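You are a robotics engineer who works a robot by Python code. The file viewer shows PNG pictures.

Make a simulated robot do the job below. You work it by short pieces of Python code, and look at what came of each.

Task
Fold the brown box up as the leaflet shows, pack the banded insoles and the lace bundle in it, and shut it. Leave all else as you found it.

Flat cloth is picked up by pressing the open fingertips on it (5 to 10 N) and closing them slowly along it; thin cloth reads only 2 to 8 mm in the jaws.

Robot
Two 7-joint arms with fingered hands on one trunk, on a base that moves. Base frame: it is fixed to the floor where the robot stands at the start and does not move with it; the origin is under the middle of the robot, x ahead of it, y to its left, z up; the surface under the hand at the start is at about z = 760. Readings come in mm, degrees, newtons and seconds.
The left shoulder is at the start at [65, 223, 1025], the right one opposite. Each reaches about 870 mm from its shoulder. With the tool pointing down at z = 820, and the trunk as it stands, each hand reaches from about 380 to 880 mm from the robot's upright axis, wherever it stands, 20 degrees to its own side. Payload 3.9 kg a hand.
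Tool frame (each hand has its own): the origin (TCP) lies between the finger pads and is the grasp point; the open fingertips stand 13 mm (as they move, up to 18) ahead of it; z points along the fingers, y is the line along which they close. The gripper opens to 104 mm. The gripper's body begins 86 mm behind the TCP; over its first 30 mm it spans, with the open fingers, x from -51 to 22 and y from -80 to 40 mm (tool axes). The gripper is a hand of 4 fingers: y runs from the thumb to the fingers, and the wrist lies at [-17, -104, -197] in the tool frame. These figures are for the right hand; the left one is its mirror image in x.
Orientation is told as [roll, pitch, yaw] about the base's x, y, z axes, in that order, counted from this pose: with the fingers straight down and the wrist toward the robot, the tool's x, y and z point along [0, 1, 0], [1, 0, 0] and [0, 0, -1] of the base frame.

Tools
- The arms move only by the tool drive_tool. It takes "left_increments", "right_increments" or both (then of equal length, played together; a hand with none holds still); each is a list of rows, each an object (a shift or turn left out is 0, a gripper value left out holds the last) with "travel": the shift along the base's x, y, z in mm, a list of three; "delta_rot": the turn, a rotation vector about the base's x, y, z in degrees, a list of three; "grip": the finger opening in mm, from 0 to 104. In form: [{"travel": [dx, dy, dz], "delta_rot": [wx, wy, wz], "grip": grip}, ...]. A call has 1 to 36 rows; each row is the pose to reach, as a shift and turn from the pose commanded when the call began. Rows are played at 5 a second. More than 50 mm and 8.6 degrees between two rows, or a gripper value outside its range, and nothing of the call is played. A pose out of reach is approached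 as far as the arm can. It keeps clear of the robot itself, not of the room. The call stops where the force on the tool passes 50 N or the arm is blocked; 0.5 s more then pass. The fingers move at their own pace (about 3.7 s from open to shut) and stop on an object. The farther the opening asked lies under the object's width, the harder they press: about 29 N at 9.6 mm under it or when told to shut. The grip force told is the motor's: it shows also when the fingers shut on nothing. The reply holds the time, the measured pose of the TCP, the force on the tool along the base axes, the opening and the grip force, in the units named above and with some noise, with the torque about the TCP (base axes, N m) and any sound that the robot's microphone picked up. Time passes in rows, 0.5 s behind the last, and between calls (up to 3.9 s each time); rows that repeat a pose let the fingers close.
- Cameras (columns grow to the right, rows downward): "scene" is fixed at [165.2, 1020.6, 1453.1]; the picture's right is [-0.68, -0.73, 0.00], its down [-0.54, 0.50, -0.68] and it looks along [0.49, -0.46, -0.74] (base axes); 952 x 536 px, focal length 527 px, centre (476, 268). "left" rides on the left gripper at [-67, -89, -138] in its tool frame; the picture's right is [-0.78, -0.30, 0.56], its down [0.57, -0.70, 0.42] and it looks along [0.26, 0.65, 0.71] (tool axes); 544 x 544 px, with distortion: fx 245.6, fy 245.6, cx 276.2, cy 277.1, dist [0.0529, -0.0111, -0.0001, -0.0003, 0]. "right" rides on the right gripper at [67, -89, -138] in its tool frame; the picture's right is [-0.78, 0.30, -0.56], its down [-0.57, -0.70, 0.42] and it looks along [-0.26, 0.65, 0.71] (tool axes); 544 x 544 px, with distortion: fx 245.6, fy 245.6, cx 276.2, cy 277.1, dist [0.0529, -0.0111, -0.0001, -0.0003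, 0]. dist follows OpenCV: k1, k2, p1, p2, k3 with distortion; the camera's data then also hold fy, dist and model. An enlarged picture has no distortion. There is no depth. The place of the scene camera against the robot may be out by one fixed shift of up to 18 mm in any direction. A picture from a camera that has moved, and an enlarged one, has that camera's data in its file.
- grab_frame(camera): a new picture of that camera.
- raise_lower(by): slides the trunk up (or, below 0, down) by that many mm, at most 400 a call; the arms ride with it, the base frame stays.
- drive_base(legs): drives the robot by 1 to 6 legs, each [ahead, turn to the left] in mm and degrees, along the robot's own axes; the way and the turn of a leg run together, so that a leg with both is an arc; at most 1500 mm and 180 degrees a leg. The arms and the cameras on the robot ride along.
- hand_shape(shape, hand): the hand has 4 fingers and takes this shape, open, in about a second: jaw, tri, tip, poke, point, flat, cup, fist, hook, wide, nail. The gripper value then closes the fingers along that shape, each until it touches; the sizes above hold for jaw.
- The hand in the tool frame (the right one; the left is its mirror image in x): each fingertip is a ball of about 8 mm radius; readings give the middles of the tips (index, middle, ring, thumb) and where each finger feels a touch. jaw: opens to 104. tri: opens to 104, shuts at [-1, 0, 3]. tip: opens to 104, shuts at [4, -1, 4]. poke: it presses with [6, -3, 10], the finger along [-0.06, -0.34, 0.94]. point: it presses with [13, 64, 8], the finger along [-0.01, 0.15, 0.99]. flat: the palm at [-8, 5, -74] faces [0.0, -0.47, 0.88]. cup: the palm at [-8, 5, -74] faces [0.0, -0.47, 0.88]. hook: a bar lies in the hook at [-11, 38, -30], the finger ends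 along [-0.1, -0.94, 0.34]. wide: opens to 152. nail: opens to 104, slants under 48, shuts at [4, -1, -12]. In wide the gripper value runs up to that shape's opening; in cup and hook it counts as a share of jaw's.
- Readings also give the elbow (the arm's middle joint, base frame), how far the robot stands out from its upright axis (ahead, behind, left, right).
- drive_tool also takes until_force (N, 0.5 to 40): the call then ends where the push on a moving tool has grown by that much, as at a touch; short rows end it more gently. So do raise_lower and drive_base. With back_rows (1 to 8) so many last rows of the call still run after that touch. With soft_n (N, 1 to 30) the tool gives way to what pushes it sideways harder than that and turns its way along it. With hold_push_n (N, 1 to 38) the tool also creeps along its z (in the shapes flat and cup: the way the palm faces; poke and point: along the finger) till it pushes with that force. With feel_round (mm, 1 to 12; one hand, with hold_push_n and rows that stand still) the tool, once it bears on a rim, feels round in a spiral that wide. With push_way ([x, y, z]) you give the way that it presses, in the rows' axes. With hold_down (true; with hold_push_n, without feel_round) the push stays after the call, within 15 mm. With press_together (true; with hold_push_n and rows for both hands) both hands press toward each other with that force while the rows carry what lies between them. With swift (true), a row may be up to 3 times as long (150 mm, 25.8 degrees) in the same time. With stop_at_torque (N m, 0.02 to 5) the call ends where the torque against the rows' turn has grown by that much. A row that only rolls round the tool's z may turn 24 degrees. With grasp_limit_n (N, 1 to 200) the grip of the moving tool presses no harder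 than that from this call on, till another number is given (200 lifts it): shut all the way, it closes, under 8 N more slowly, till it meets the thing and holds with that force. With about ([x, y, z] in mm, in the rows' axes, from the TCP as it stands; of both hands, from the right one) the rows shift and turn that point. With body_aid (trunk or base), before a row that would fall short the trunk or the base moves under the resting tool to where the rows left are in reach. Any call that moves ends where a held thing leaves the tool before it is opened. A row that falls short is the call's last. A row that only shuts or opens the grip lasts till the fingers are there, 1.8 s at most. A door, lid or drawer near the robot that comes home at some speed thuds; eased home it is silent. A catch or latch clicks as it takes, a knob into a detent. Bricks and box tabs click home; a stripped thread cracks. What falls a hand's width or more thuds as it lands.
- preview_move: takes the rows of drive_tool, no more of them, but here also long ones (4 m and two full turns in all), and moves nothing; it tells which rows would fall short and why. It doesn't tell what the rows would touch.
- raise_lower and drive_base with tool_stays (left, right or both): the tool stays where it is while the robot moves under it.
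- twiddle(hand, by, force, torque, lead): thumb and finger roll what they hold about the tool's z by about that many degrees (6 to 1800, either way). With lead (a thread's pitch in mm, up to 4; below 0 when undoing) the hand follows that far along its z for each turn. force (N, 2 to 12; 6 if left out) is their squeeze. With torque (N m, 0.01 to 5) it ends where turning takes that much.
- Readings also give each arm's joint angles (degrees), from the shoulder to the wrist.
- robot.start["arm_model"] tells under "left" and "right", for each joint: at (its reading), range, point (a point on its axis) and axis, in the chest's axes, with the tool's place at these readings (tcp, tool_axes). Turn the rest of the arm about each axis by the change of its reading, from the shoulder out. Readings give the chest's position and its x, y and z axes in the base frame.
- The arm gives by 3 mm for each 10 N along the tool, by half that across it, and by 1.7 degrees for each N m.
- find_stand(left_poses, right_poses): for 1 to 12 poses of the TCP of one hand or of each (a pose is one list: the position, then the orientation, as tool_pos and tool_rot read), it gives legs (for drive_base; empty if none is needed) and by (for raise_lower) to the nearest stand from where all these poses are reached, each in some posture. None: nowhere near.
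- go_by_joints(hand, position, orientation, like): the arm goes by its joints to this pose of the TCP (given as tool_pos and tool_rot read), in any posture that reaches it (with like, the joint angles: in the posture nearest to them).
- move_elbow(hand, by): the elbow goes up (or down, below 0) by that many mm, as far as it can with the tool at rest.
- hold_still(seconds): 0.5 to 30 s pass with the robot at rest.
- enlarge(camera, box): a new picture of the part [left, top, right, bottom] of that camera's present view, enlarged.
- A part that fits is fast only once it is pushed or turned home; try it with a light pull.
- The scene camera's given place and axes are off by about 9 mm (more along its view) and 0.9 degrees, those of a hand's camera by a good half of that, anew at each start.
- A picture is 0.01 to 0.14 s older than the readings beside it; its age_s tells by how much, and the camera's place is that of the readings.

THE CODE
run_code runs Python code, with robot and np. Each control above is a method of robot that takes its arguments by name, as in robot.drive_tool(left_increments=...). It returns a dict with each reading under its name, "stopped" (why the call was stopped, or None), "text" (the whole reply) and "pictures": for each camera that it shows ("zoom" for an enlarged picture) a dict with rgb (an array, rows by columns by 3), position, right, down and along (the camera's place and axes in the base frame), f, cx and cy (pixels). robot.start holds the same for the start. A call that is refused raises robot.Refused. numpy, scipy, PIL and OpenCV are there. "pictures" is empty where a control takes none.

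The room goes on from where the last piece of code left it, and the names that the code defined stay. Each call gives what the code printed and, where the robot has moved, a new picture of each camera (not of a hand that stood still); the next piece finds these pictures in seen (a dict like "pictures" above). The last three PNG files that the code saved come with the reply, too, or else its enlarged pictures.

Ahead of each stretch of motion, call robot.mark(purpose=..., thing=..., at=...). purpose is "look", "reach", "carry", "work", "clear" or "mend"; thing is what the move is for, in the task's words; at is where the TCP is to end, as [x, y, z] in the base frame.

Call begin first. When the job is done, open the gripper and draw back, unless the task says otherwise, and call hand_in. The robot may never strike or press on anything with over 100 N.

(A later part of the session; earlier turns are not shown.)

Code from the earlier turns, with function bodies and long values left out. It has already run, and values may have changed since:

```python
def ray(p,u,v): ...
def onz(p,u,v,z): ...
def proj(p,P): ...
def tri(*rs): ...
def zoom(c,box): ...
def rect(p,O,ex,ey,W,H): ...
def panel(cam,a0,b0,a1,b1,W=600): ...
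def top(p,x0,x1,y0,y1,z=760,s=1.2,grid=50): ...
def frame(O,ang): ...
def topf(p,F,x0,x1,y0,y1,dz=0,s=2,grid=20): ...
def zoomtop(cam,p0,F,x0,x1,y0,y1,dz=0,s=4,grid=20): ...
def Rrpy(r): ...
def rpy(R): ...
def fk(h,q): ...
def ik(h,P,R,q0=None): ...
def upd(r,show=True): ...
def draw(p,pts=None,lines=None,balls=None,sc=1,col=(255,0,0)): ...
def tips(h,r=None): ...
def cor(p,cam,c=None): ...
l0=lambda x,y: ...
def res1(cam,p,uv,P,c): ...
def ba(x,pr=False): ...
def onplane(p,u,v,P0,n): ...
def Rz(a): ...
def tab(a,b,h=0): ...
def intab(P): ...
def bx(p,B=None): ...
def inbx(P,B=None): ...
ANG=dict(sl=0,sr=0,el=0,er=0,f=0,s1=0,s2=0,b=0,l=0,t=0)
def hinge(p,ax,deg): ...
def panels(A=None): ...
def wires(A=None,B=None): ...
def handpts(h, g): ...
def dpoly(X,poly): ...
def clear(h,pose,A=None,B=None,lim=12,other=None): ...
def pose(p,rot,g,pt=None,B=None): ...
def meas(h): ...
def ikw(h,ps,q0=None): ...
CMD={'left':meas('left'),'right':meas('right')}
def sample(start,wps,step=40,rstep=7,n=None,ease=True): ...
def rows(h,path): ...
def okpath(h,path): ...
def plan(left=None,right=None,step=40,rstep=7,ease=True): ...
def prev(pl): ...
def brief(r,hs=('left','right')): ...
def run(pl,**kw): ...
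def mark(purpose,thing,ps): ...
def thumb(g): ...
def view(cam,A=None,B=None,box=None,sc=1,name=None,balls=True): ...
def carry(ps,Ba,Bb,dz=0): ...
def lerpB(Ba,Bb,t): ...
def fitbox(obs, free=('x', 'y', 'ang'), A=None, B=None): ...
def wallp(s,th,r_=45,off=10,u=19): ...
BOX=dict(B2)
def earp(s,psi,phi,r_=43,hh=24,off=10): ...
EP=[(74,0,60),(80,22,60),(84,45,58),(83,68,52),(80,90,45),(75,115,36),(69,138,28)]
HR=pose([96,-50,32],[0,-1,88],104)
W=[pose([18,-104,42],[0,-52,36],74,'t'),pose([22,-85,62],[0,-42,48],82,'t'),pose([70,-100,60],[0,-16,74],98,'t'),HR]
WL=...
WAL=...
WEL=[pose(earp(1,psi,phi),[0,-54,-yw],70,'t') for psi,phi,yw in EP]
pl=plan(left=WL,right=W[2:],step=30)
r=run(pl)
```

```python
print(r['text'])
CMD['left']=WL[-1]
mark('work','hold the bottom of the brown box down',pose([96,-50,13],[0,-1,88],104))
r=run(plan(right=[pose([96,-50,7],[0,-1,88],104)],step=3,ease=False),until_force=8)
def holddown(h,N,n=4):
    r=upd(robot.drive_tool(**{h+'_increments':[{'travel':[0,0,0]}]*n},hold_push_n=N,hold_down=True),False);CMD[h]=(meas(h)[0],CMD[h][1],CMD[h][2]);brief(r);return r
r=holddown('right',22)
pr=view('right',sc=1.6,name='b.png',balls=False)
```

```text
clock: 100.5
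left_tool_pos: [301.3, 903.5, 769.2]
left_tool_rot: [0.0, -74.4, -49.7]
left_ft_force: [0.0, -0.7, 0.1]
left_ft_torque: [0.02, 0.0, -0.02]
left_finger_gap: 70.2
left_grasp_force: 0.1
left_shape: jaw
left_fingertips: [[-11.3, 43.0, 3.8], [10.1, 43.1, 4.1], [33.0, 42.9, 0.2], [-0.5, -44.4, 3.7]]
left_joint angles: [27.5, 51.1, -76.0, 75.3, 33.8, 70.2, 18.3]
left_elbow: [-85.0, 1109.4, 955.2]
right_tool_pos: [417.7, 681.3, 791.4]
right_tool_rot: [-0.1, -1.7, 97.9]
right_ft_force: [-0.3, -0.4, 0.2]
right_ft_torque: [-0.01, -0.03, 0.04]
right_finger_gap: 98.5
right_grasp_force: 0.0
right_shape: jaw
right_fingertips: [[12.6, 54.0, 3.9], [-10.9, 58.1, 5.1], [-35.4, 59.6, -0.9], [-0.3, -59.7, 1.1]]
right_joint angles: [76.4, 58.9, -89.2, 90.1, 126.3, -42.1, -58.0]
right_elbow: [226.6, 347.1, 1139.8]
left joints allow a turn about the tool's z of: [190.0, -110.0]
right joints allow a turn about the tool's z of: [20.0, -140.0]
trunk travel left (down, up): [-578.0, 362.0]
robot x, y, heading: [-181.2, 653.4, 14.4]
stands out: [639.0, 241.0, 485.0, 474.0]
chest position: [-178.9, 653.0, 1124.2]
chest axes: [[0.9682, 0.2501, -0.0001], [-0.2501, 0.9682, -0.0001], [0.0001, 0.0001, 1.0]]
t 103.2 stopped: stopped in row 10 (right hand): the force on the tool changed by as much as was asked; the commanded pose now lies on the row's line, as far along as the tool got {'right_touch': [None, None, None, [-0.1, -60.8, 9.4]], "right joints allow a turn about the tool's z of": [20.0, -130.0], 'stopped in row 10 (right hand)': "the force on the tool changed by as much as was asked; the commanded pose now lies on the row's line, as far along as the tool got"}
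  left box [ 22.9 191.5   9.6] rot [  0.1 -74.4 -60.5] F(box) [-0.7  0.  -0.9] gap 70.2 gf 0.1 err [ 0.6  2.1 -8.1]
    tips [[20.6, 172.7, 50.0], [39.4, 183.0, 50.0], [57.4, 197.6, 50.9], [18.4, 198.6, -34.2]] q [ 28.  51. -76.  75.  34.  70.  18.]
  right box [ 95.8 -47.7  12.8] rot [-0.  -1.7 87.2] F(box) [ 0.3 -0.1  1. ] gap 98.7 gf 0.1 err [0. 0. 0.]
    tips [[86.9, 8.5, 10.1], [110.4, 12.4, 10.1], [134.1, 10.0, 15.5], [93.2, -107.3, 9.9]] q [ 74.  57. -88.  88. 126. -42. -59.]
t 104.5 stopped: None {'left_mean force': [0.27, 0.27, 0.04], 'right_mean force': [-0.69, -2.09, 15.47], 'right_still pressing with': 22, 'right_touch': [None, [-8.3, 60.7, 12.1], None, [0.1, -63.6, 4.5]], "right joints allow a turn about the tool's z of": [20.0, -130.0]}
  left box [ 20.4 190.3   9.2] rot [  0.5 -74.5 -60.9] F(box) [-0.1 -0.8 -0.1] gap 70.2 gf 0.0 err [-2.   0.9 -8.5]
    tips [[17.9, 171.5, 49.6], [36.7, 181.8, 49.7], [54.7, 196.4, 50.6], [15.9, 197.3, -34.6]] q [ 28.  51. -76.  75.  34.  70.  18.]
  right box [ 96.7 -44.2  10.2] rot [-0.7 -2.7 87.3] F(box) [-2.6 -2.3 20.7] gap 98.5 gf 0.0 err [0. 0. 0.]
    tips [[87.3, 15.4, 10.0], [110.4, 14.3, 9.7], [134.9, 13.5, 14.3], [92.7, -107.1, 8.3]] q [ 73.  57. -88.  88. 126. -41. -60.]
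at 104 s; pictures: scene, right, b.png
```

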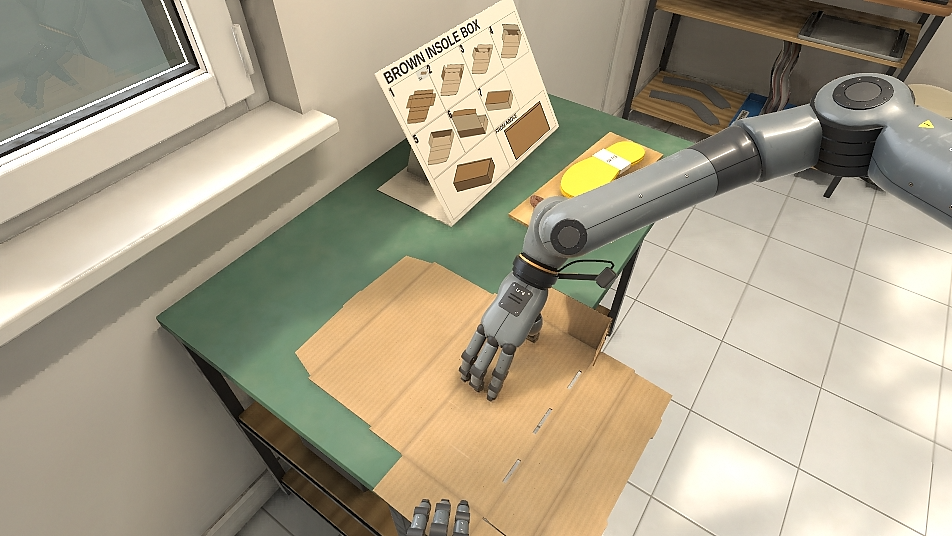

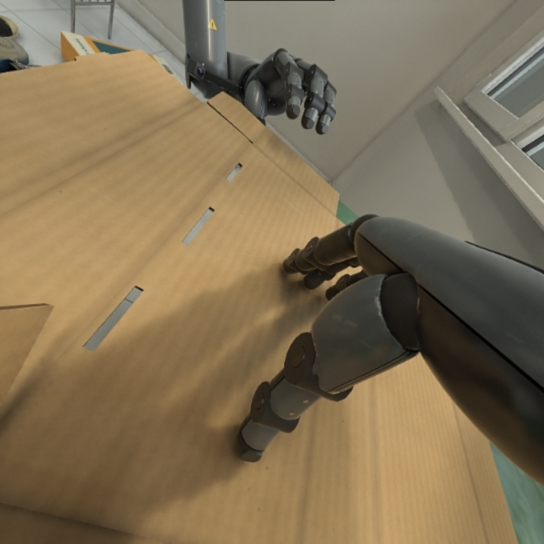

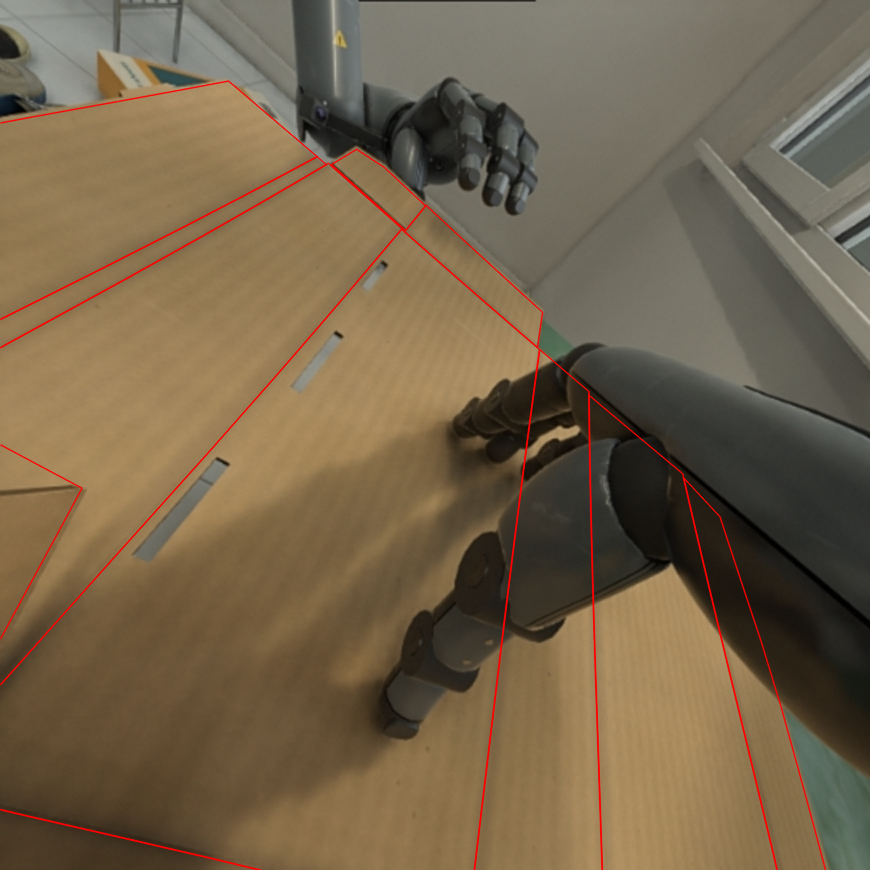

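```python
m=meas('left');CMD['left']=(m[0],WL[-1][1],70)
pl=plan(left=WAL,step=6,ease=False);prev(pl);print(clear('left',WAL[-1],dict(sl=137),other=CMD['right']))
mark('work','fold the left side wall up',WAL[-1])
r=run(pl,until_force=7)
view('left',A=dict(sl=135),sc=1.6,name='b.png',balls=False);
```

```text
preview: 26 rows every row is in reach
left fingertips at the last pose, as now bent (base frame): [[344.0, 792.0, 866.0], [360.0, 806.0, 866.0], [375.0, 823.0, 868.0], [316.0, 841.0, 798.0]]
['sidel-thumb 0']
t 110.7 stopped: None {'left_touch': [None, None, None, [-4.8, -48.1, 11.8]], 'right_still pressing with': 22, 'right_touch': [None, [-7.5, 64.0, 12.3], None, [-0.4, -63.3, 5.7]], "left joints allow a turn about the tool's z of": [260.0, -70.0]}
  left box [ 36.7 105.8  78.2] rot [ -0.2 -51.4 -60.4] F(box) [-0.8  3.6  0.9] gap 68.9 gf 0.0 err [0.3 1.3 2.8]
    tips [[41.5, 74.3, 109.5], [60.3, 84.6, 109.3], [78.7, 98.6, 111.5], [24.5, 127.3, 44.3]] q [ 34.  63. -70. 108.  37.  24.  19.]
  right box [ 96.7 -46.4  11.4] rot [-0.7 -3.2 87.2] F(box) [-2.4 -5.2 20.9] gap 96.8 gf 0.2 err [-0.  -2.1  1.2]
    tips [[87.9, 13.4, 12.3], [110.8, 13.4, 10.8], [135.0, 11.3, 16.1], [93.7, -109.9, 8.4]] q [ 73.  57. -87.  88. 126. -41. -61.]
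at 111 s; pictures: scene, left, b.png
```

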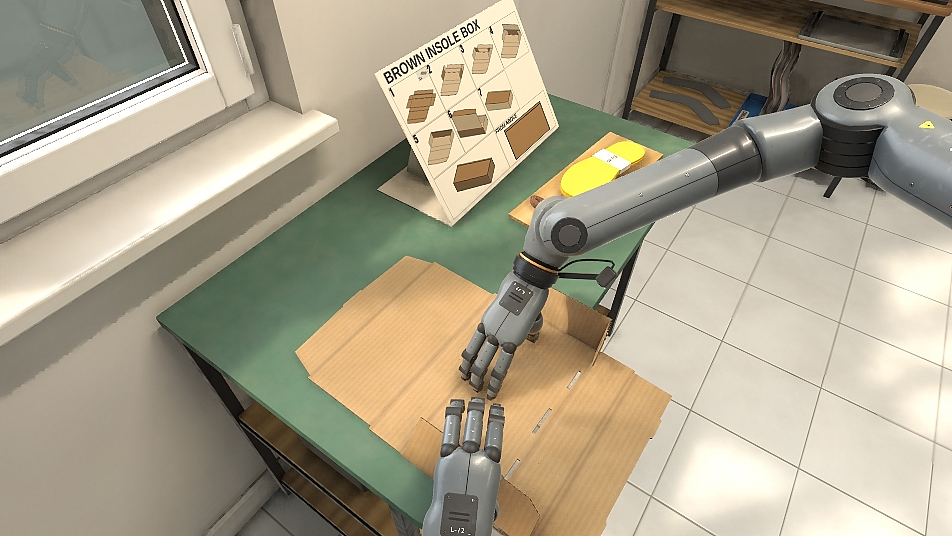

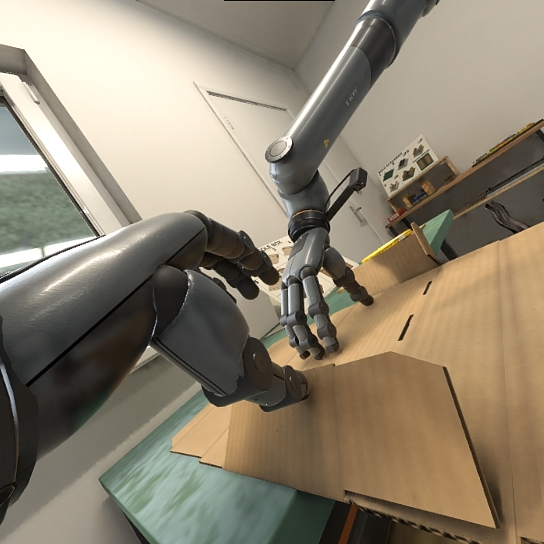

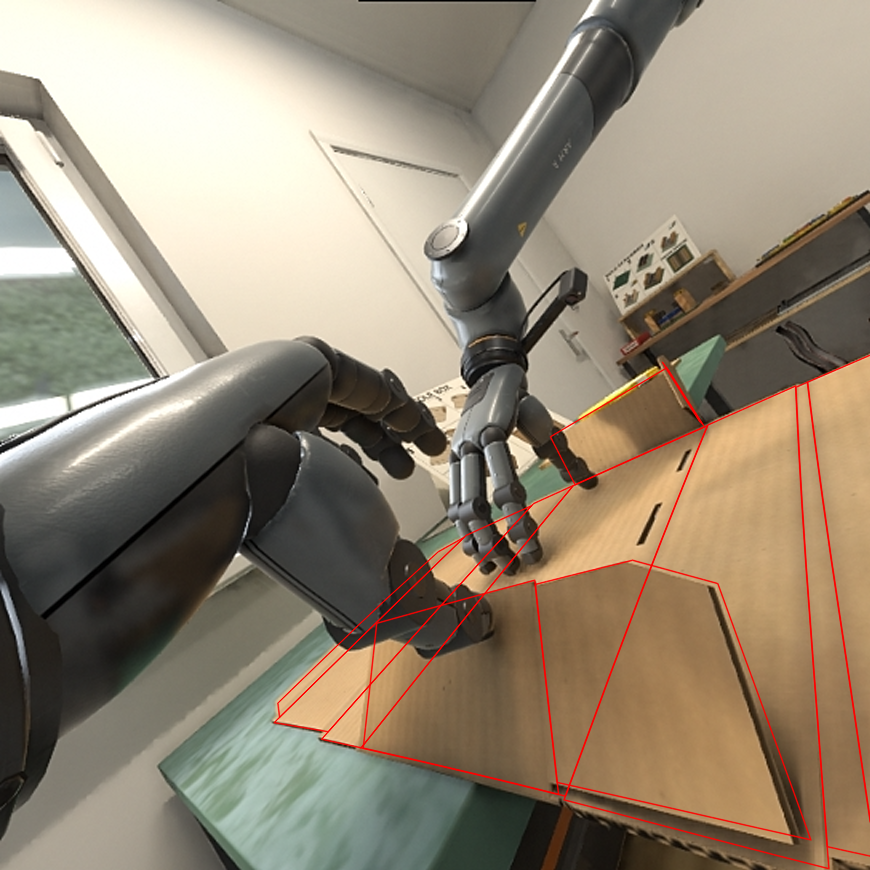

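```python
r=run(plan(left=[pose(wallp(1,144,46,u=24),[0,-52,-60],70,'t')],step=2.5,ease=False),until_force=3)
pA=view('left',A=dict(sl=137),sc=1.6,name='a.png',balls=False)
WR=[pose(wallp(1,115,45,u=24),[0,-52,-60],70,'t'),pose(wallp(1,90,44,u=22),[0,-52,-60],70,'t'),pose(wallp(1,68,42,off=12,u=12),[0,-52,-60],70,'t'),pose(wallp(1,64,28,off=12,u=-34),[0,-54,-60],70,'t')]
mark('reach','left ear of the brown box',WR[-1])
r=run(plan(left=WR,step=14))
ANG['sl']=74
pB=view('left',sc=1.6,name='b.png',balls=False)
pl=plan(left=WEL,step=6,ease=False);prev(pl)
```

```text
t 114.0 stopped: stopped in row 3 (left hand): the force on the tool changed by as much as was asked; the commanded pose now lies on the row's line, as far along as the tool got {'left_touch': [None, None, None, [-4.8, -49.8, 12.1]], 'right_still pressing with': 22, 'right_touch': [None, [-8.4, 62.4, 12.2], None, [0.4, -64.6, 4.5]], "left joints allow a turn about the tool's z of": [260.0, -70.0], 'stopped in row 3 (left hand)': "the force on the tool changed by as much as was asked; the commanded pose now lies on the row's line, as far along as the tool got"}
  left box [ 36.4 105.2  78.9] rot [  0.3 -51.4 -60.9] F(box) [0.9 2.9 2.6] gap 71.8 gf 0.1 err [0. 0. 0.]
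    tips [[41.0, 73.6, 110.1], [59.8, 83.8, 110.1], [78.2, 97.8, 112.4], [23.3, 126.8, 42.3]] q [ 34.  63. -70. 108.  37.  24.  19.]
  right box [ 97.5 -45.4  11.8] rot [-0.7 -3.2 87.2] F(box) [-1.5 -2.5 21. ] gap 96.7 gf 0.1 err [ 0.8 -1.2  1.6]
    tips [[88.7, 14.4, 12.7], [111.9, 13.5, 11.6], [135.7, 12.2, 16.5], [94.2, -109.2, 10.4]] q [ 73.  57. -87.  88. 126. -41. -61.]
t 117.6 stopped: None {'right_still pressing with': 22, 'right_touch': [None, [-7.8, 62.3, 11.7], None, [0.3, -65.0, 5.2]], "left joints allow a turn about the tool's z of": [240.0, -30.0]}
  left box [-21.8 156.3  55.8] rot [  0.  -54.  -59.7] F(box) [-0.  -0.6  0.2] gap 68.9 gf 0.0 err [ 0.5  1.6 -2.3]
    tips [[-17.2, 126.1, 88.4], [1.4, 136.6, 88.3], [19.5, 151.0, 90.4], [-33.4, 175.8, 18.1]] q [ 23.  71. -69. 112.  36.  34.  14.]
  right box [ 97.6 -45.   11.8] rot [-0.7 -3.2 87.2] F(box) [-0.7 -1.8 20.6] gap 96.6 gf 0.1 err [ 1.  -0.8  1.6]
    tips [[88.9, 14.7, 12.7], [112.1, 13.9, 11.6], [135.9, 12.6, 16.5], [94.3, -109.5, 9.8]] q [ 73.  57. -87.  88. 126. -41. -61.]
preview: 24 rows every row is in reach
left fingertips at the last pose, as now bent (base frame): [[367.0, 816.0, 862.0], [373.0, 837.0, 862.0], [376.0, 859.0, 864.0], [320.0, 841.0, 792.0]]
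at 118 s; pictures: scene, left, a.png, b.png
```

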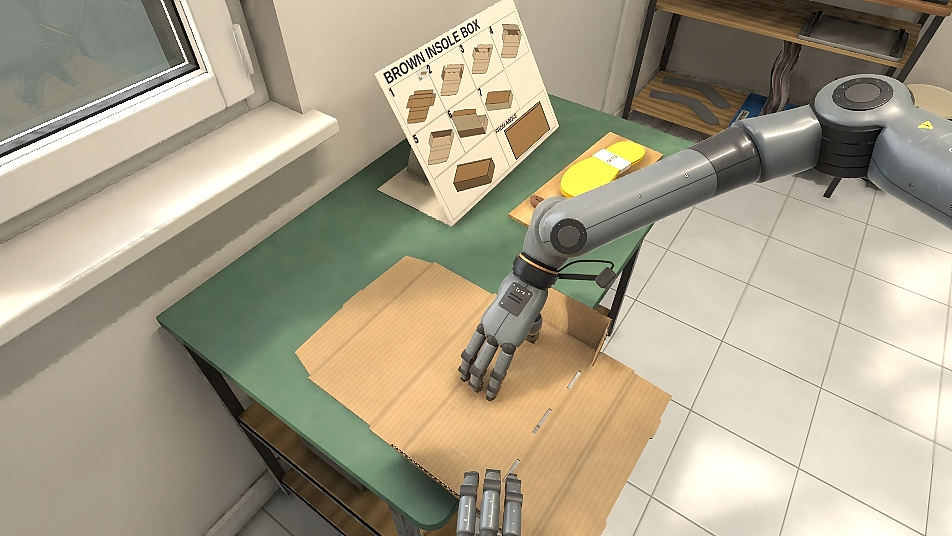

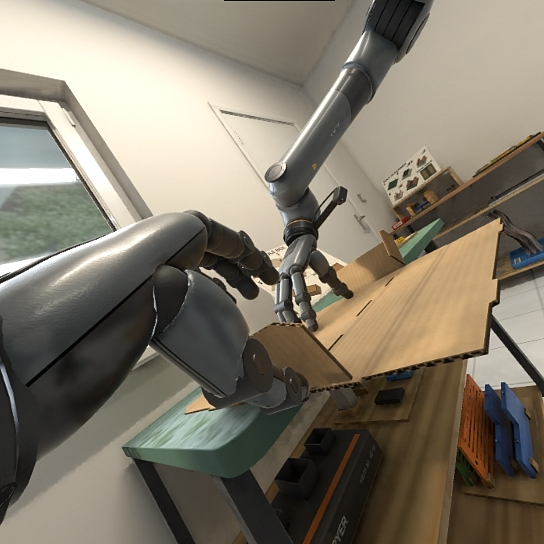

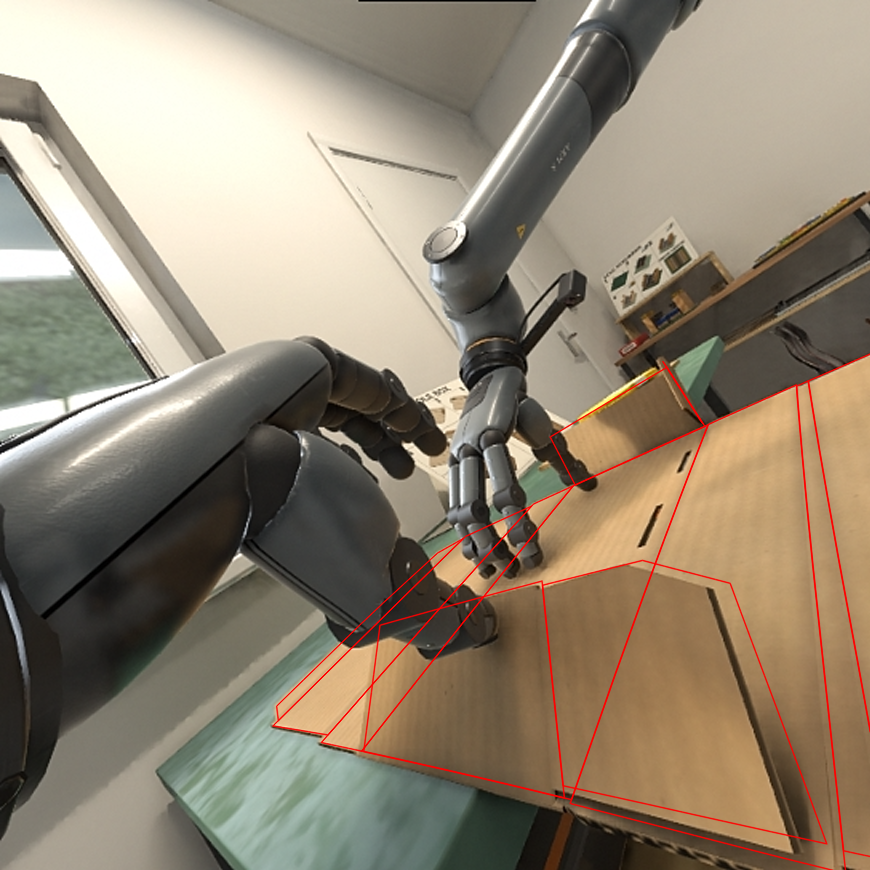

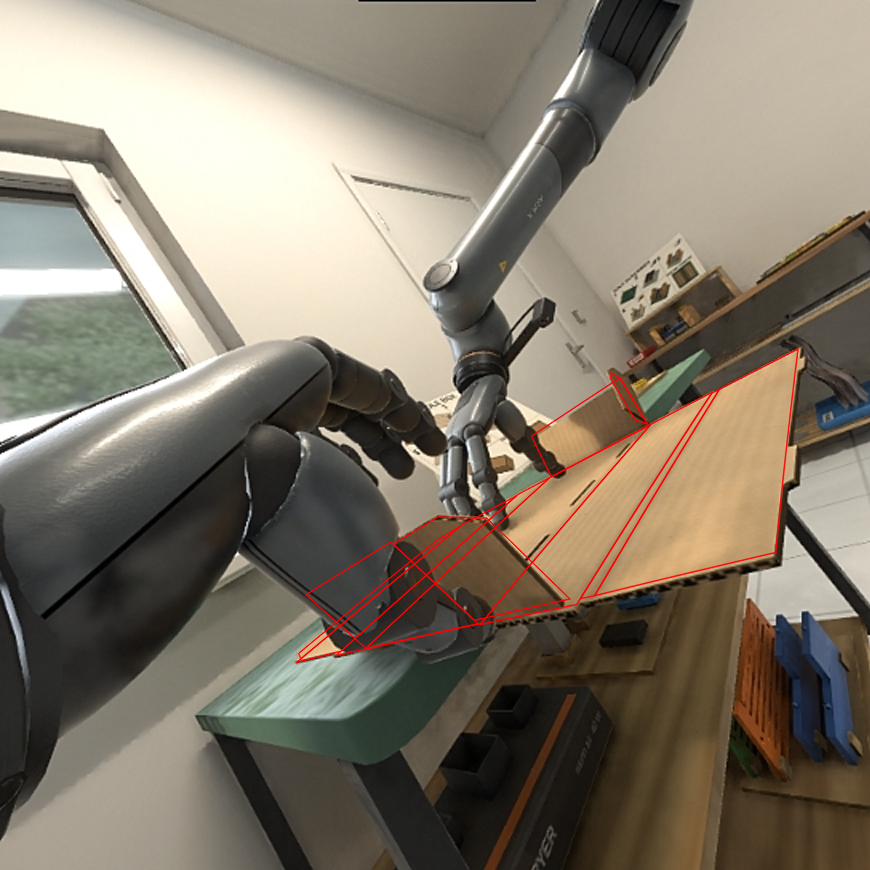

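```python
def sync(h): CMD[h]=(meas(h)[0],CMD[h][1],CMD[h][2])
sync('left')
mark('work','fold the left ear in',WEL[-1])
r=run(plan(left=WEL,step=6,ease=False),until_force=4)
view('left',A=dict(sl=66,el=135),sc=1.6,name='b.png',balls=False);view('right',A=dict(sl=66,el=135),box=[60,0,360,300],name='a.png',balls=False);
```

```text
t 124.2 stopped: None {'left_touch': [None, None, None, [5.8, -47.9, 11.0]], 'right_still pressing with': 22, 'right_touch': [None, [-7.8, 62.3, 11.4], None, [0.0, -64.1, 5.2]], "left joints allow a turn about the tool's z of": [210.0, -10.0]}
  left box [ 49.6 114.3  71.1] rot [ -0.5 -54.2 -27.2] F(box) [-0.8  0.2  0.2] gap 67.8 gf 0.0 err [ 1.1 -1.4 -2.5]
    tips [[69.5, 91.4, 103.8], [79.7, 110.2, 103.6], [87.4, 132.0, 105.6], [28.2, 125.6, 34.7]] q [-11.  14. -27. 117.  26. -11. -18.]
  right box [ 97.6 -45.1  11.8] rot [-0.7 -3.2 87.2] F(box) [-1.2 -3.3 21.6] gap 96.7 gf 0.0 err [ 0.9 -0.9  1.6]
    tips [[88.9, 14.6, 12.7], [112.1, 13.8, 11.6], [135.9, 12.5, 16.5], [94.3, -109.6, 9.8]] q [ 72.  57. -87.  88. 126. -41. -61.]
at 125 s; pictures: scene, left, b.png, a.png
```

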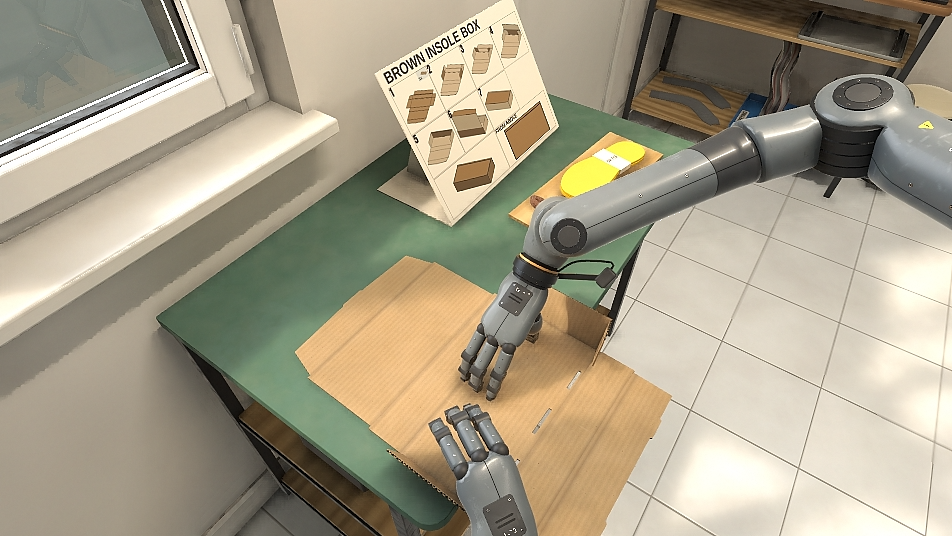

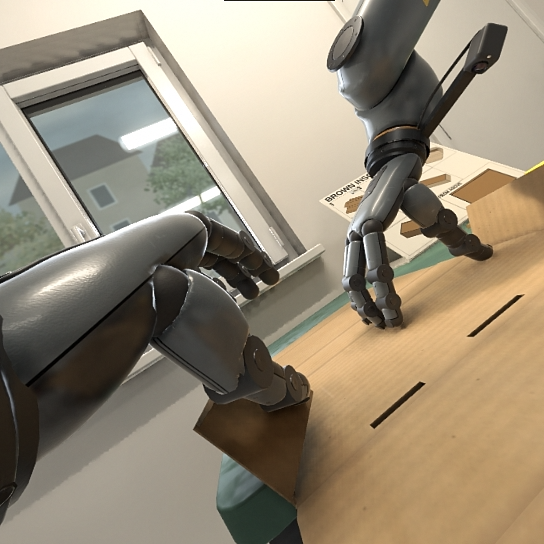

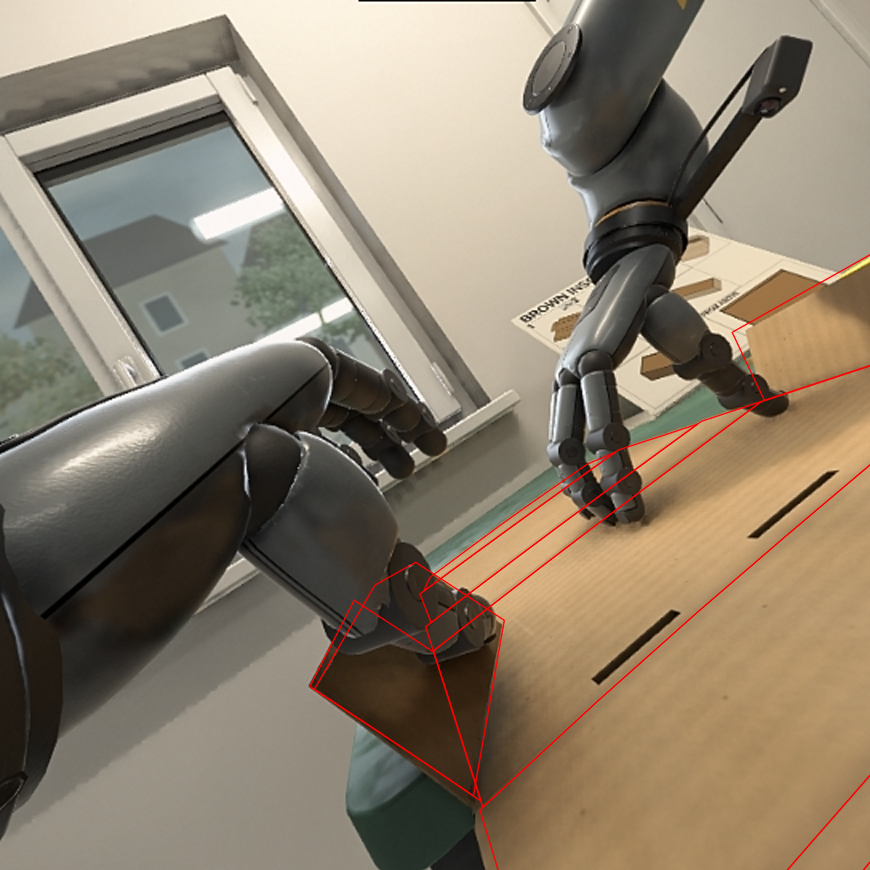

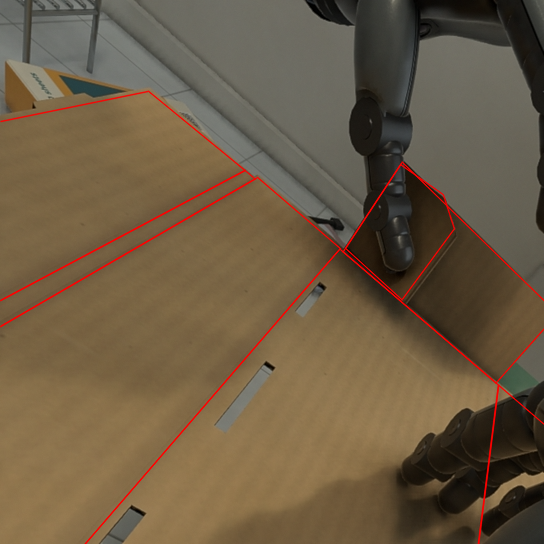

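```python
ANG['el']=75
def chain(f,s1,s2):
    F=hinge([0,0,1.5],[0,1,0],f);A=hinge([-58.5,0,1.5],[0,1,0],s1);B=hinge([-65,0,1.5],[0,1,0],s2)
    return F,(lambda X:F(A(B(X))))
def fball(f,s1,s2,r_,off=10.5): return chain(f,s1,s2)[1](np.array([[-65-r_,0,1.5-off]]))[0]
def tball(f,r_,off=10.5): return chain(f,0,0)[0](np.array([[-r_,0,1.5-off]]))[0]
def fing(g): return np.array([0,g/2+8,3.7])
def two(Fp,Tp,v,squeeze=0):
    d=Fp-Tp;g=np.linalg.norm(d)-16.5-squeeze;pi=-np.degrees(np.arctan2(d[2],d[0]))
    m=(Fp+Tp)/2;m[1]=v
    return pose(m,[0,pi,0],max(g,0),[0,0,3.4])
def show(ps): return inbx(ps[0]),rpy(Rz(-BOX['ang'])@ps[1]),round(ps[2],1)
VF=38
AP=[pose([8,108,36],[0,-54,-27],68,'t'),pose([-40,98,38],[0,-57,-24],62,'t'),pose([-150,85,15],[0,-70,-18],52,'t'),pose([-150,70,-20],[0,-78,-15],50,fing(50)),pose([-130,65,-30],[0,-80,-15],50,fing(50)),pose([-106,60,-29],[0,-80,-15],50,fing(50))]
ST1=[(20,9,8,-12,55),(38,18.5,16,-8,48),(49,28,24,-3,42),(54,33,29,0,VF)]
W1=[pose(fball(f,a,b,40)+[0,v,0],[0,-80,yw],50,fing(50)) for f,a,b,yw,v in ST1]
ST2=[(64,28,26),(76,24,22),(88,22,20)]
W2=[two(fball(f,a,b,40),tball(f,46),VF) for f,a,b in ST2]
ST3=[(89,34,32,41,46),(90,46,44,42,46),(90,58,57,42,45),(90,70,70,41,43),(90,81,81,39,39),(90,90,90,37,33)]
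W3=[two(fball(f,a,b,r_),tball(f,rt),VF) for f,a,b,r_,rt in ST3]
for st,w in zip(ST1+ST2+ST3,W1+W2+W3): print(st[:3],show(w),clear('left',w,dict(f=st[0],s1=st[1],s2=st[2]),lim=6,other=meas('right')),clear('right',meas('right'),dict(f=st[0],s1=st[1],s2=st[2]),lim=25)[1:])
pl=plan(left=AP,step=25)
for a_ in pl['left']: print(inbx(a_[0]),clear('left',a_))
prev(pl);prev(plan(left=AP+W1+W2+W3))
```

```text
(20, 9, 8) (array([-108.1,   56.9,    8.5]), array([ -0., -80., -12.]), 50) ['inner-ring -1'] ['back-ring 6', 'table-thumb -1']
(38, 18.5, 16) (array([-81. ,  49.3,  46.1]), array([ -0., -80.,  -8.]), 50) ['inner-middle -2'] ['back-ring 6', 'table-thumb -1']
(49, 28, 24) (array([-51.9,  42.5,  61.4]), array([  0., -80.,  -3.]), 50) ['inner-middle -1'] ['back-ring 6', 'table-thumb -1']
(54, 33, 29) (array([-36.,  38.,  64.]), array([  0., -80.,   0.]), 50) ['front-thumb 5', 'inner-middle -1'] ['back-ring 6', 'table-thumb -1']
(64, 28, 26) (array([-26.1,  38. ,  70.3]), array([ -0. , -77.7,   0. ]), np.float64(47.6)) ['front-thumb 1', 'inner-middle -1'] ['back-ring 6', 'table-thumb -1']
(76, 24, 22) (array([-14.2,  38. ,  75. ]), array([ -0. , -71.2,   0. ]), np.float64(47.5)) ['front-thumb 1', 'inner-middle -1'] ['inner-cam 21', 'back-ring 6', 'table-thumb -1']
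(88, 22, 20) (array([-0.1, 38. , 76.9]), array([ -0., -62.,   0.]), np.float64(47.3)) ['front-thumb 1', 'inner-middle -1'] ['back-ring 6', 'table-thumb -1']
(89, 34, 32) (array([ 9.6, 38. , 72.2]), array([ -0., -44.,   0.]), np.float64(48.2)) ['front-thumb 1', 'inner-index -1', 'HAND-index 46'] ['inner-palm 18', 'back-ring 6', 'table-thumb -1']
(90, 46, 44) (array([16.6, 38. , 64.3]), array([ -0. , -25.7,   0. ]), np.float64(47.0)) ['front-thumb 2', 'strip-thumb 6', 'inner-index -1', 'HAND-index 35'] ['inner-index2 15', 'back-ring 6', 'table-thumb -1']
(90, 58, 57) (array([18.3, 38. , 54.2]), array([ 0. , -8.5, -0. ]), np.float64(42.7)) ['front-thumb 2', 'strip-thumb 3', 'inner-middle -1', 'HAND-index 32'] ['inner-index1 21', 'back-ring 6', 'table-thumb -1']
(90, 70, 70) (array([15.5, 38. , 44.4]), array([0. , 7.7, 0. ]), np.float64(35.0)) ['front-thumb -1', 'strip-thumb -1', 'inner-index -0', 'HAND-index1 29'] ['back-ring 6', 'table-thumb -1']
(90, 81, 81) (array([10.1, 38. , 37.1]), array([ 0. , 18.9,  0. ]), np.float64(24.7)) ['front-thumb -3', 'strip-thumb -3', 'inner-middle 1', 'HAND-palm 23'] ['back-ring 6', 'table-thumb -1']
(90, 90, 90) (array([ 4.6, 38. , 31.9]), array([ 0. , 22.7,  0. ]), np.float64(13.3)) ['front-thumb -4', 'strip-thumb1 -4', 'inner-index 2', 'HAND-palm 23'] ['back-ring 6', 'table-thumb -1']
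[ 43.3 109.5  72.9] ['earl-thumb1 -8']
[31. 99. 72.] ['earl-thumb1 -9']
[11.7 93.3 72.1] ['earl-thumb -7']
[-10.9  91.2  72.5] ['earl-thumb 7']
[-33.1  89.2  72.4] []
[-58.   87.7  70.6] []
[-83.9  86.6  67.1] []
[-108.1   85.6   62.3] []
[-127.9   84.4   56.3] []
[-140.3   82.5   49.4] []
[-146.7   80.2   37. ] []
[-152.1   77.9   14.4] []
[-156.4   75.9  -12.3] []
[-159.2   74.   -36.9] []
[-159.5   72.4  -53.3] []
[-138.4   67.3  -61.9] []
[-122.7   63.9  -61.5] []
[-115.1   62.4  -60.9] []
preview: 18 rows every row is in reach
left fingertips at the last pose, as now bent (base frame): [[202.0, 738.0, 739.0], [204.0, 760.0, 739.0], [202.0, 782.0, 739.0], [187.0, 749.0, 653.0]]
preview: 34 rows left hand would fall short: row 29, 30, 31, 32, 33, 34 (row 29: the arm would meet the robot's body; short by 6.0 mm and 9.0 degrees; another posture of the arm reaches the last pose; with body_aid the robot looks for a place from which the rows are in reach)
left fingertips at the last pose, as now bent (base frame): [[353.0, 745.0, 770.0], [349.0, 766.0, 770.0], [346.0, 788.0, 773.0], [273.0, 740.0, 804.0]]
at 127 s; pictures: scene
```

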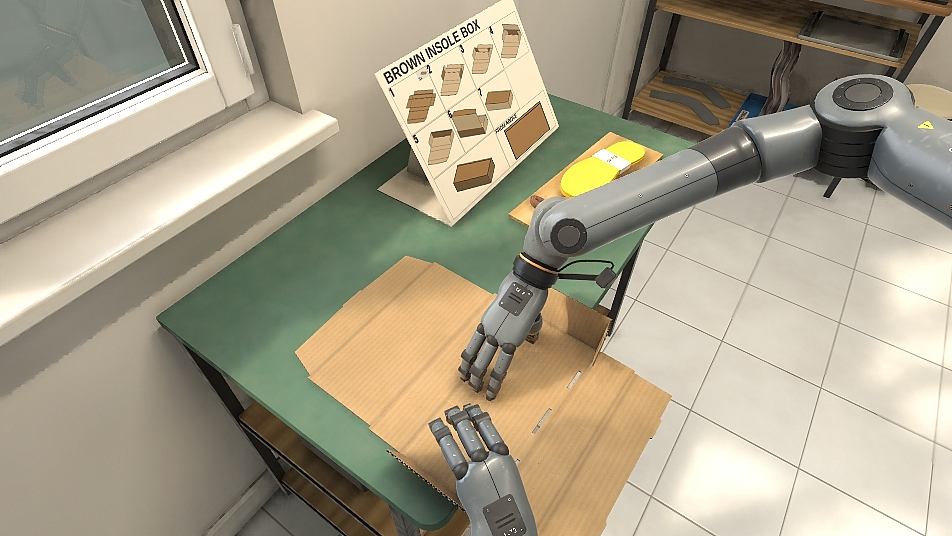

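```python
def pv(**k):
    pl=plan(**k);n=len(next(iter(pl.values())));kk=int(np.ceil(n/36))
    t=robot.preview_move(**{h+'_increments':rows(h,p[::-1][::kk][::-1]) for h,p in pl.items()})['text']
    return '%d/%d '%(n,kk)+' | '.join(l for l in t.split('\n') if 'fingertips' not in l)
pl_=plan(left=AP+W1+W2+W3)['left'];print([show(x) for x in pl_[26:30]])
for V in (38,55,70):
    w2=[two(fball(f,a,b,40),tball(f,46),V) for f,a,b in ST2];w3=[two(fball(f,a,b,r_),tball(f,rt),V) for f,a,b,r_,rt in ST3]
    print(V,pv(left=AP+W1+w2+w3))
c=CMD['right'];print('right away',pv(left=AP+W1+W2+W3,right=[(c[0]+Rz(BOX['ang'])@[0,-150,100],c[1],104)]))
print('direct',pv(left=W2+W3))
```

```text
[(array([18.1, 38. , 52.5]), array([ 0. , -5.7,  0. ]), 41.7), (array([17.2, 38. , 48.7]), array([-0. ,  0.8, -0. ]), 38.9), (array([15.6, 38. , 44.8]), array([-0.,  7., -0.]), 35.4), (array([13.2, 38. , 40.8]), array([-0. , 13.7, -0. ]), 30.5)]
38 34/1 left hand would fall short: row 29, 30, 31, 32, 33, 34 (row 29: the arm would meet the robot's body; short by 6.0 mm and 9.0 degrees; another posture of the arm reaches the last pose; with body_aid the robot looks for a place from which the rows are in reach)
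55 34/1 left hand would fall short: row 28, 29, 30, 31, 32, 33, 34 (row 28: the arm would meet the robot's body; short by 2.0 mm and 4.0 degrees; another posture of the arm reaches the last pose; with body_aid the robot looks for a place from which the rows are in reach)
70 34/1 left hand would fall short: row 28, 29, 30, 31, 32, 33, 34 (row 28: the arm would meet the robot's body; short by 3.0 mm and 5.0 degrees; another posture of the arm reaches the last pose; with body_aid the robot looks for a place from which the rows are in reach)
right away 34/1 left hand would fall short: row 29, 30, 31, 32, 33, 34 (row 29: the arm would meet the robot's body; short by 6.0 mm and 9.0 degrees; another posture of the arm reaches the last pose; with body_aid the robot looks for a place from which the rows are in reach)
direct 31/1 left hand would fall short: row 24, 25, 26, 27, 28, 29, 30, 31 (row 24: the arm would meet the robot's body; short by 3.0 mm and 4.0 degrees; another posture of the arm reaches the last pose; with body_aid the robot looks for a place from which the rows are in reach)
at 127 s; pictures: scene
```

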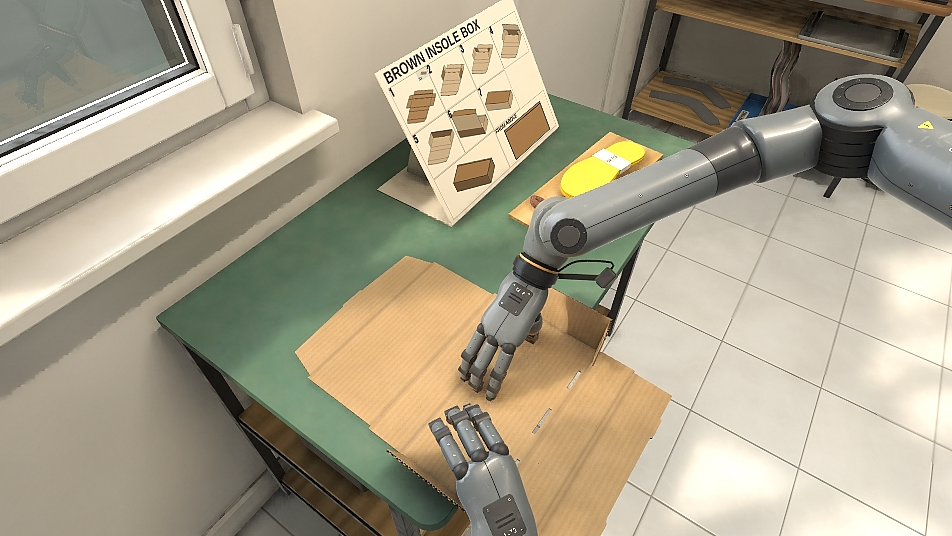

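```python
sync('left')
mark('reach','front wall of the brown box',AP[-1])
r=run(plan(left=AP,step=25));print(r['left_elbow'])
print(pv(left=W1+W2+W3))
view('left',sc=1.6,name='b.png',balls=False);pz=view('scene',box=[350,280,700,536],name='c.png',balls=False)
```

```text
t 130.9 stopped: None {'right_still pressing with': 22, 'right_touch': [None, [-8.2, 63.1, 12.3], None, [-0.5, -65.4, 5.1]], "left joints allow a turn about the tool's z of": [300.0, -60.0]}
  left box [-114.3   62.4  -59.1] rot [ -3.4 -80.3 -11.5] F(box) [ 1.1  0.1 -0.4] gap 50.7 gf 0.0 err [ 0.8 -0.   1.8]
    tips [[-107.8, 50.4, -27.4], [-102.9, 70.7, -27.1], [-100.4, 92.7, -27.0], [-116.7, 62.0, -93.3]] q [-22.  10. -49.  82.  20.  64. -28.]
  right box [ 97.6 -45.1  11.9] rot [-0.7 -3.3 87.2] F(box) [-1.5 -1.8 21.7] gap 96.8 gf 0.1 err [ 0.9 -0.9  1.7]
    tips [[88.9, 14.6, 12.9], [112.1, 13.8, 11.8], [135.9, 12.5, 16.7], [94.3, -109.6, 9.8]] q [ 72.  57. -87.  88. 126. -41. -61.]
[-262.3, 885.0, 851.8]
25/1 left hand would fall short: row 19, 20, 21, 22, 23, 24, 25 (row 19: the arm would meet the robot's body; short by 2.0 mm and 3.0 degrees; another posture of the arm reaches the last pose; with body_aid the robot looks for a place from which the rows are in reach)
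at 132 s; pictures: scene, left, b.png, c.png
```

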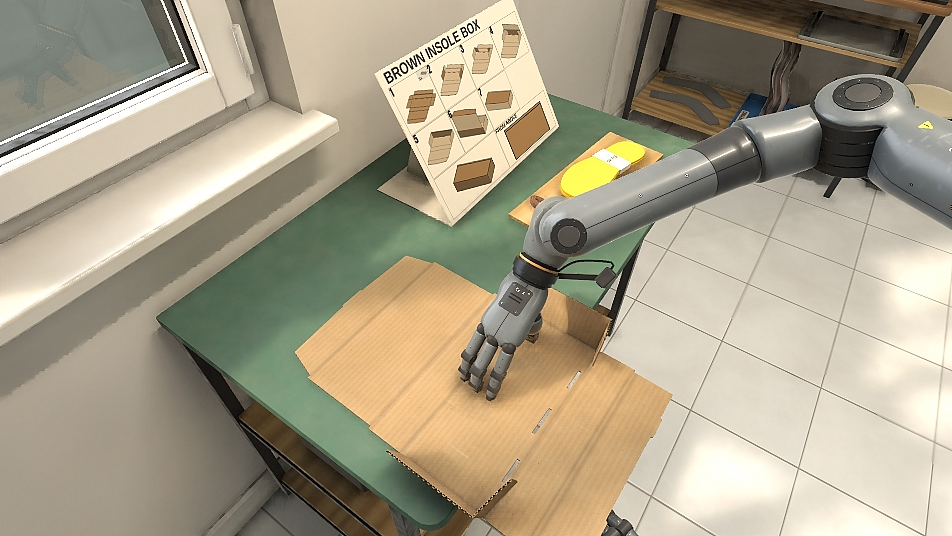

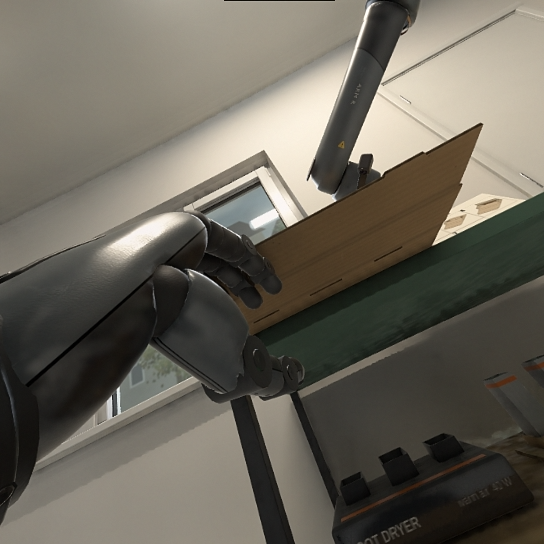

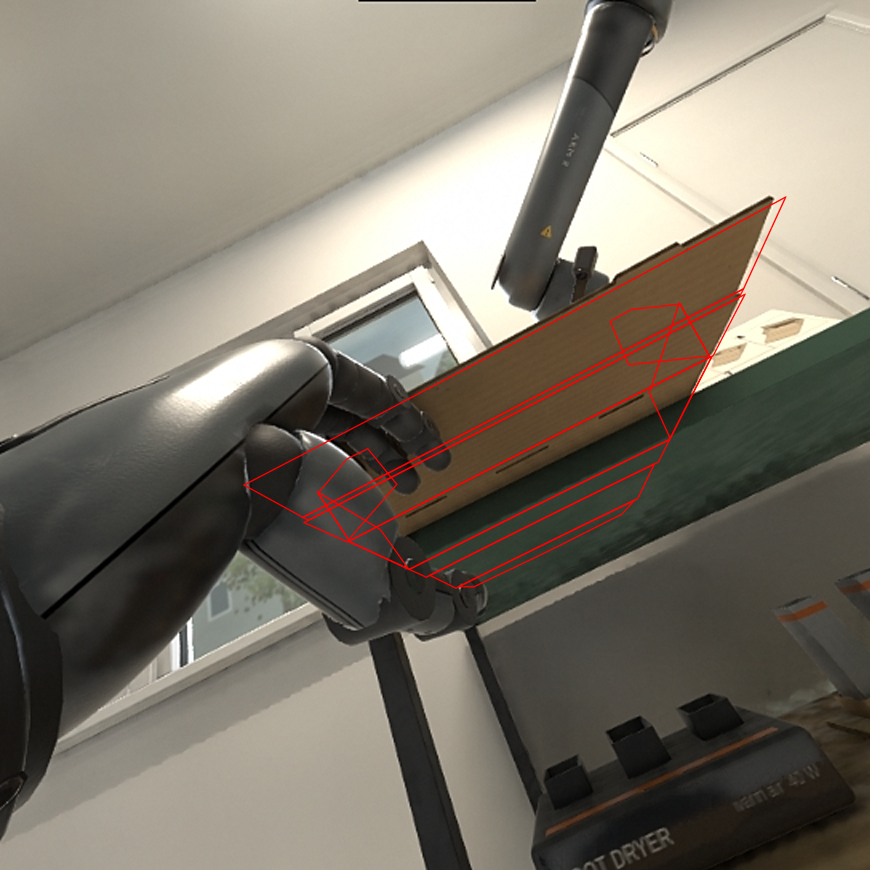

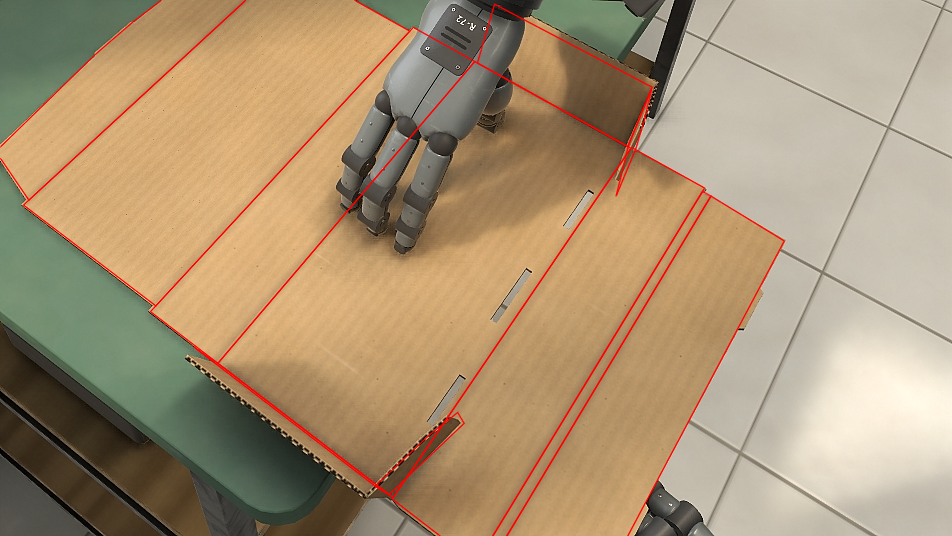

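```python
mark('reach','front wall of the brown box',CMD['left'])
r=upd(robot.move_elbow(hand='left',by=70),False);brief(r,['left']);print(r['left_elbow'])
t=pv(left=W1+W2+W3);print(t)
if 'short' not in t:
    mark('work','fold the front wall up',W2[-1])
    r=run(plan(left=W1,step=11))
    A=dict(f=54,s1=33,s2=29)
    pl_=view('left',A,sc=1.6,name='a.png',balls=False);pr=view('right',A,sc=1.6,name='b.png',balls=False);pz=view('scene',A,box=[350,280,700,536],name='c.png',balls=False)
```

```text
t 134.0 stopped: None {'right_still pressing with': 22, 'right_touch': [None, [-7.9, 62.4, 11.9], None, [0.1, -65.2, 4.4]]}
  left box [-113.7   64.3  -59.3] rot [ -2.2 -80.3 -12.7] F(box) [-0.1 -0.1  0.3] gap 50.4 gf 0.1 err [1.4 1.9 1.6]
    tips [[-107.2, 52.3, -27.7], [-101.3, 72.8, -28.4], [-99.8, 94.5, -27.1], [-116.1, 64.0, -93.5]] q [  40.   22. -122.   90.   99.  113.  -56.]
[-1.4, 998.4, 909.6]
25/1 left hand would fall short: row 19, 20, 21, 22, 23, 24, 25 (row 19: the arm would meet the robot's body; short by 2.0 mm and 3.0 degrees; another posture of the arm reaches the last pose; with body_aid the robot looks for a place from which the rows are in reach)
at 134 s; pictures: scene
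```

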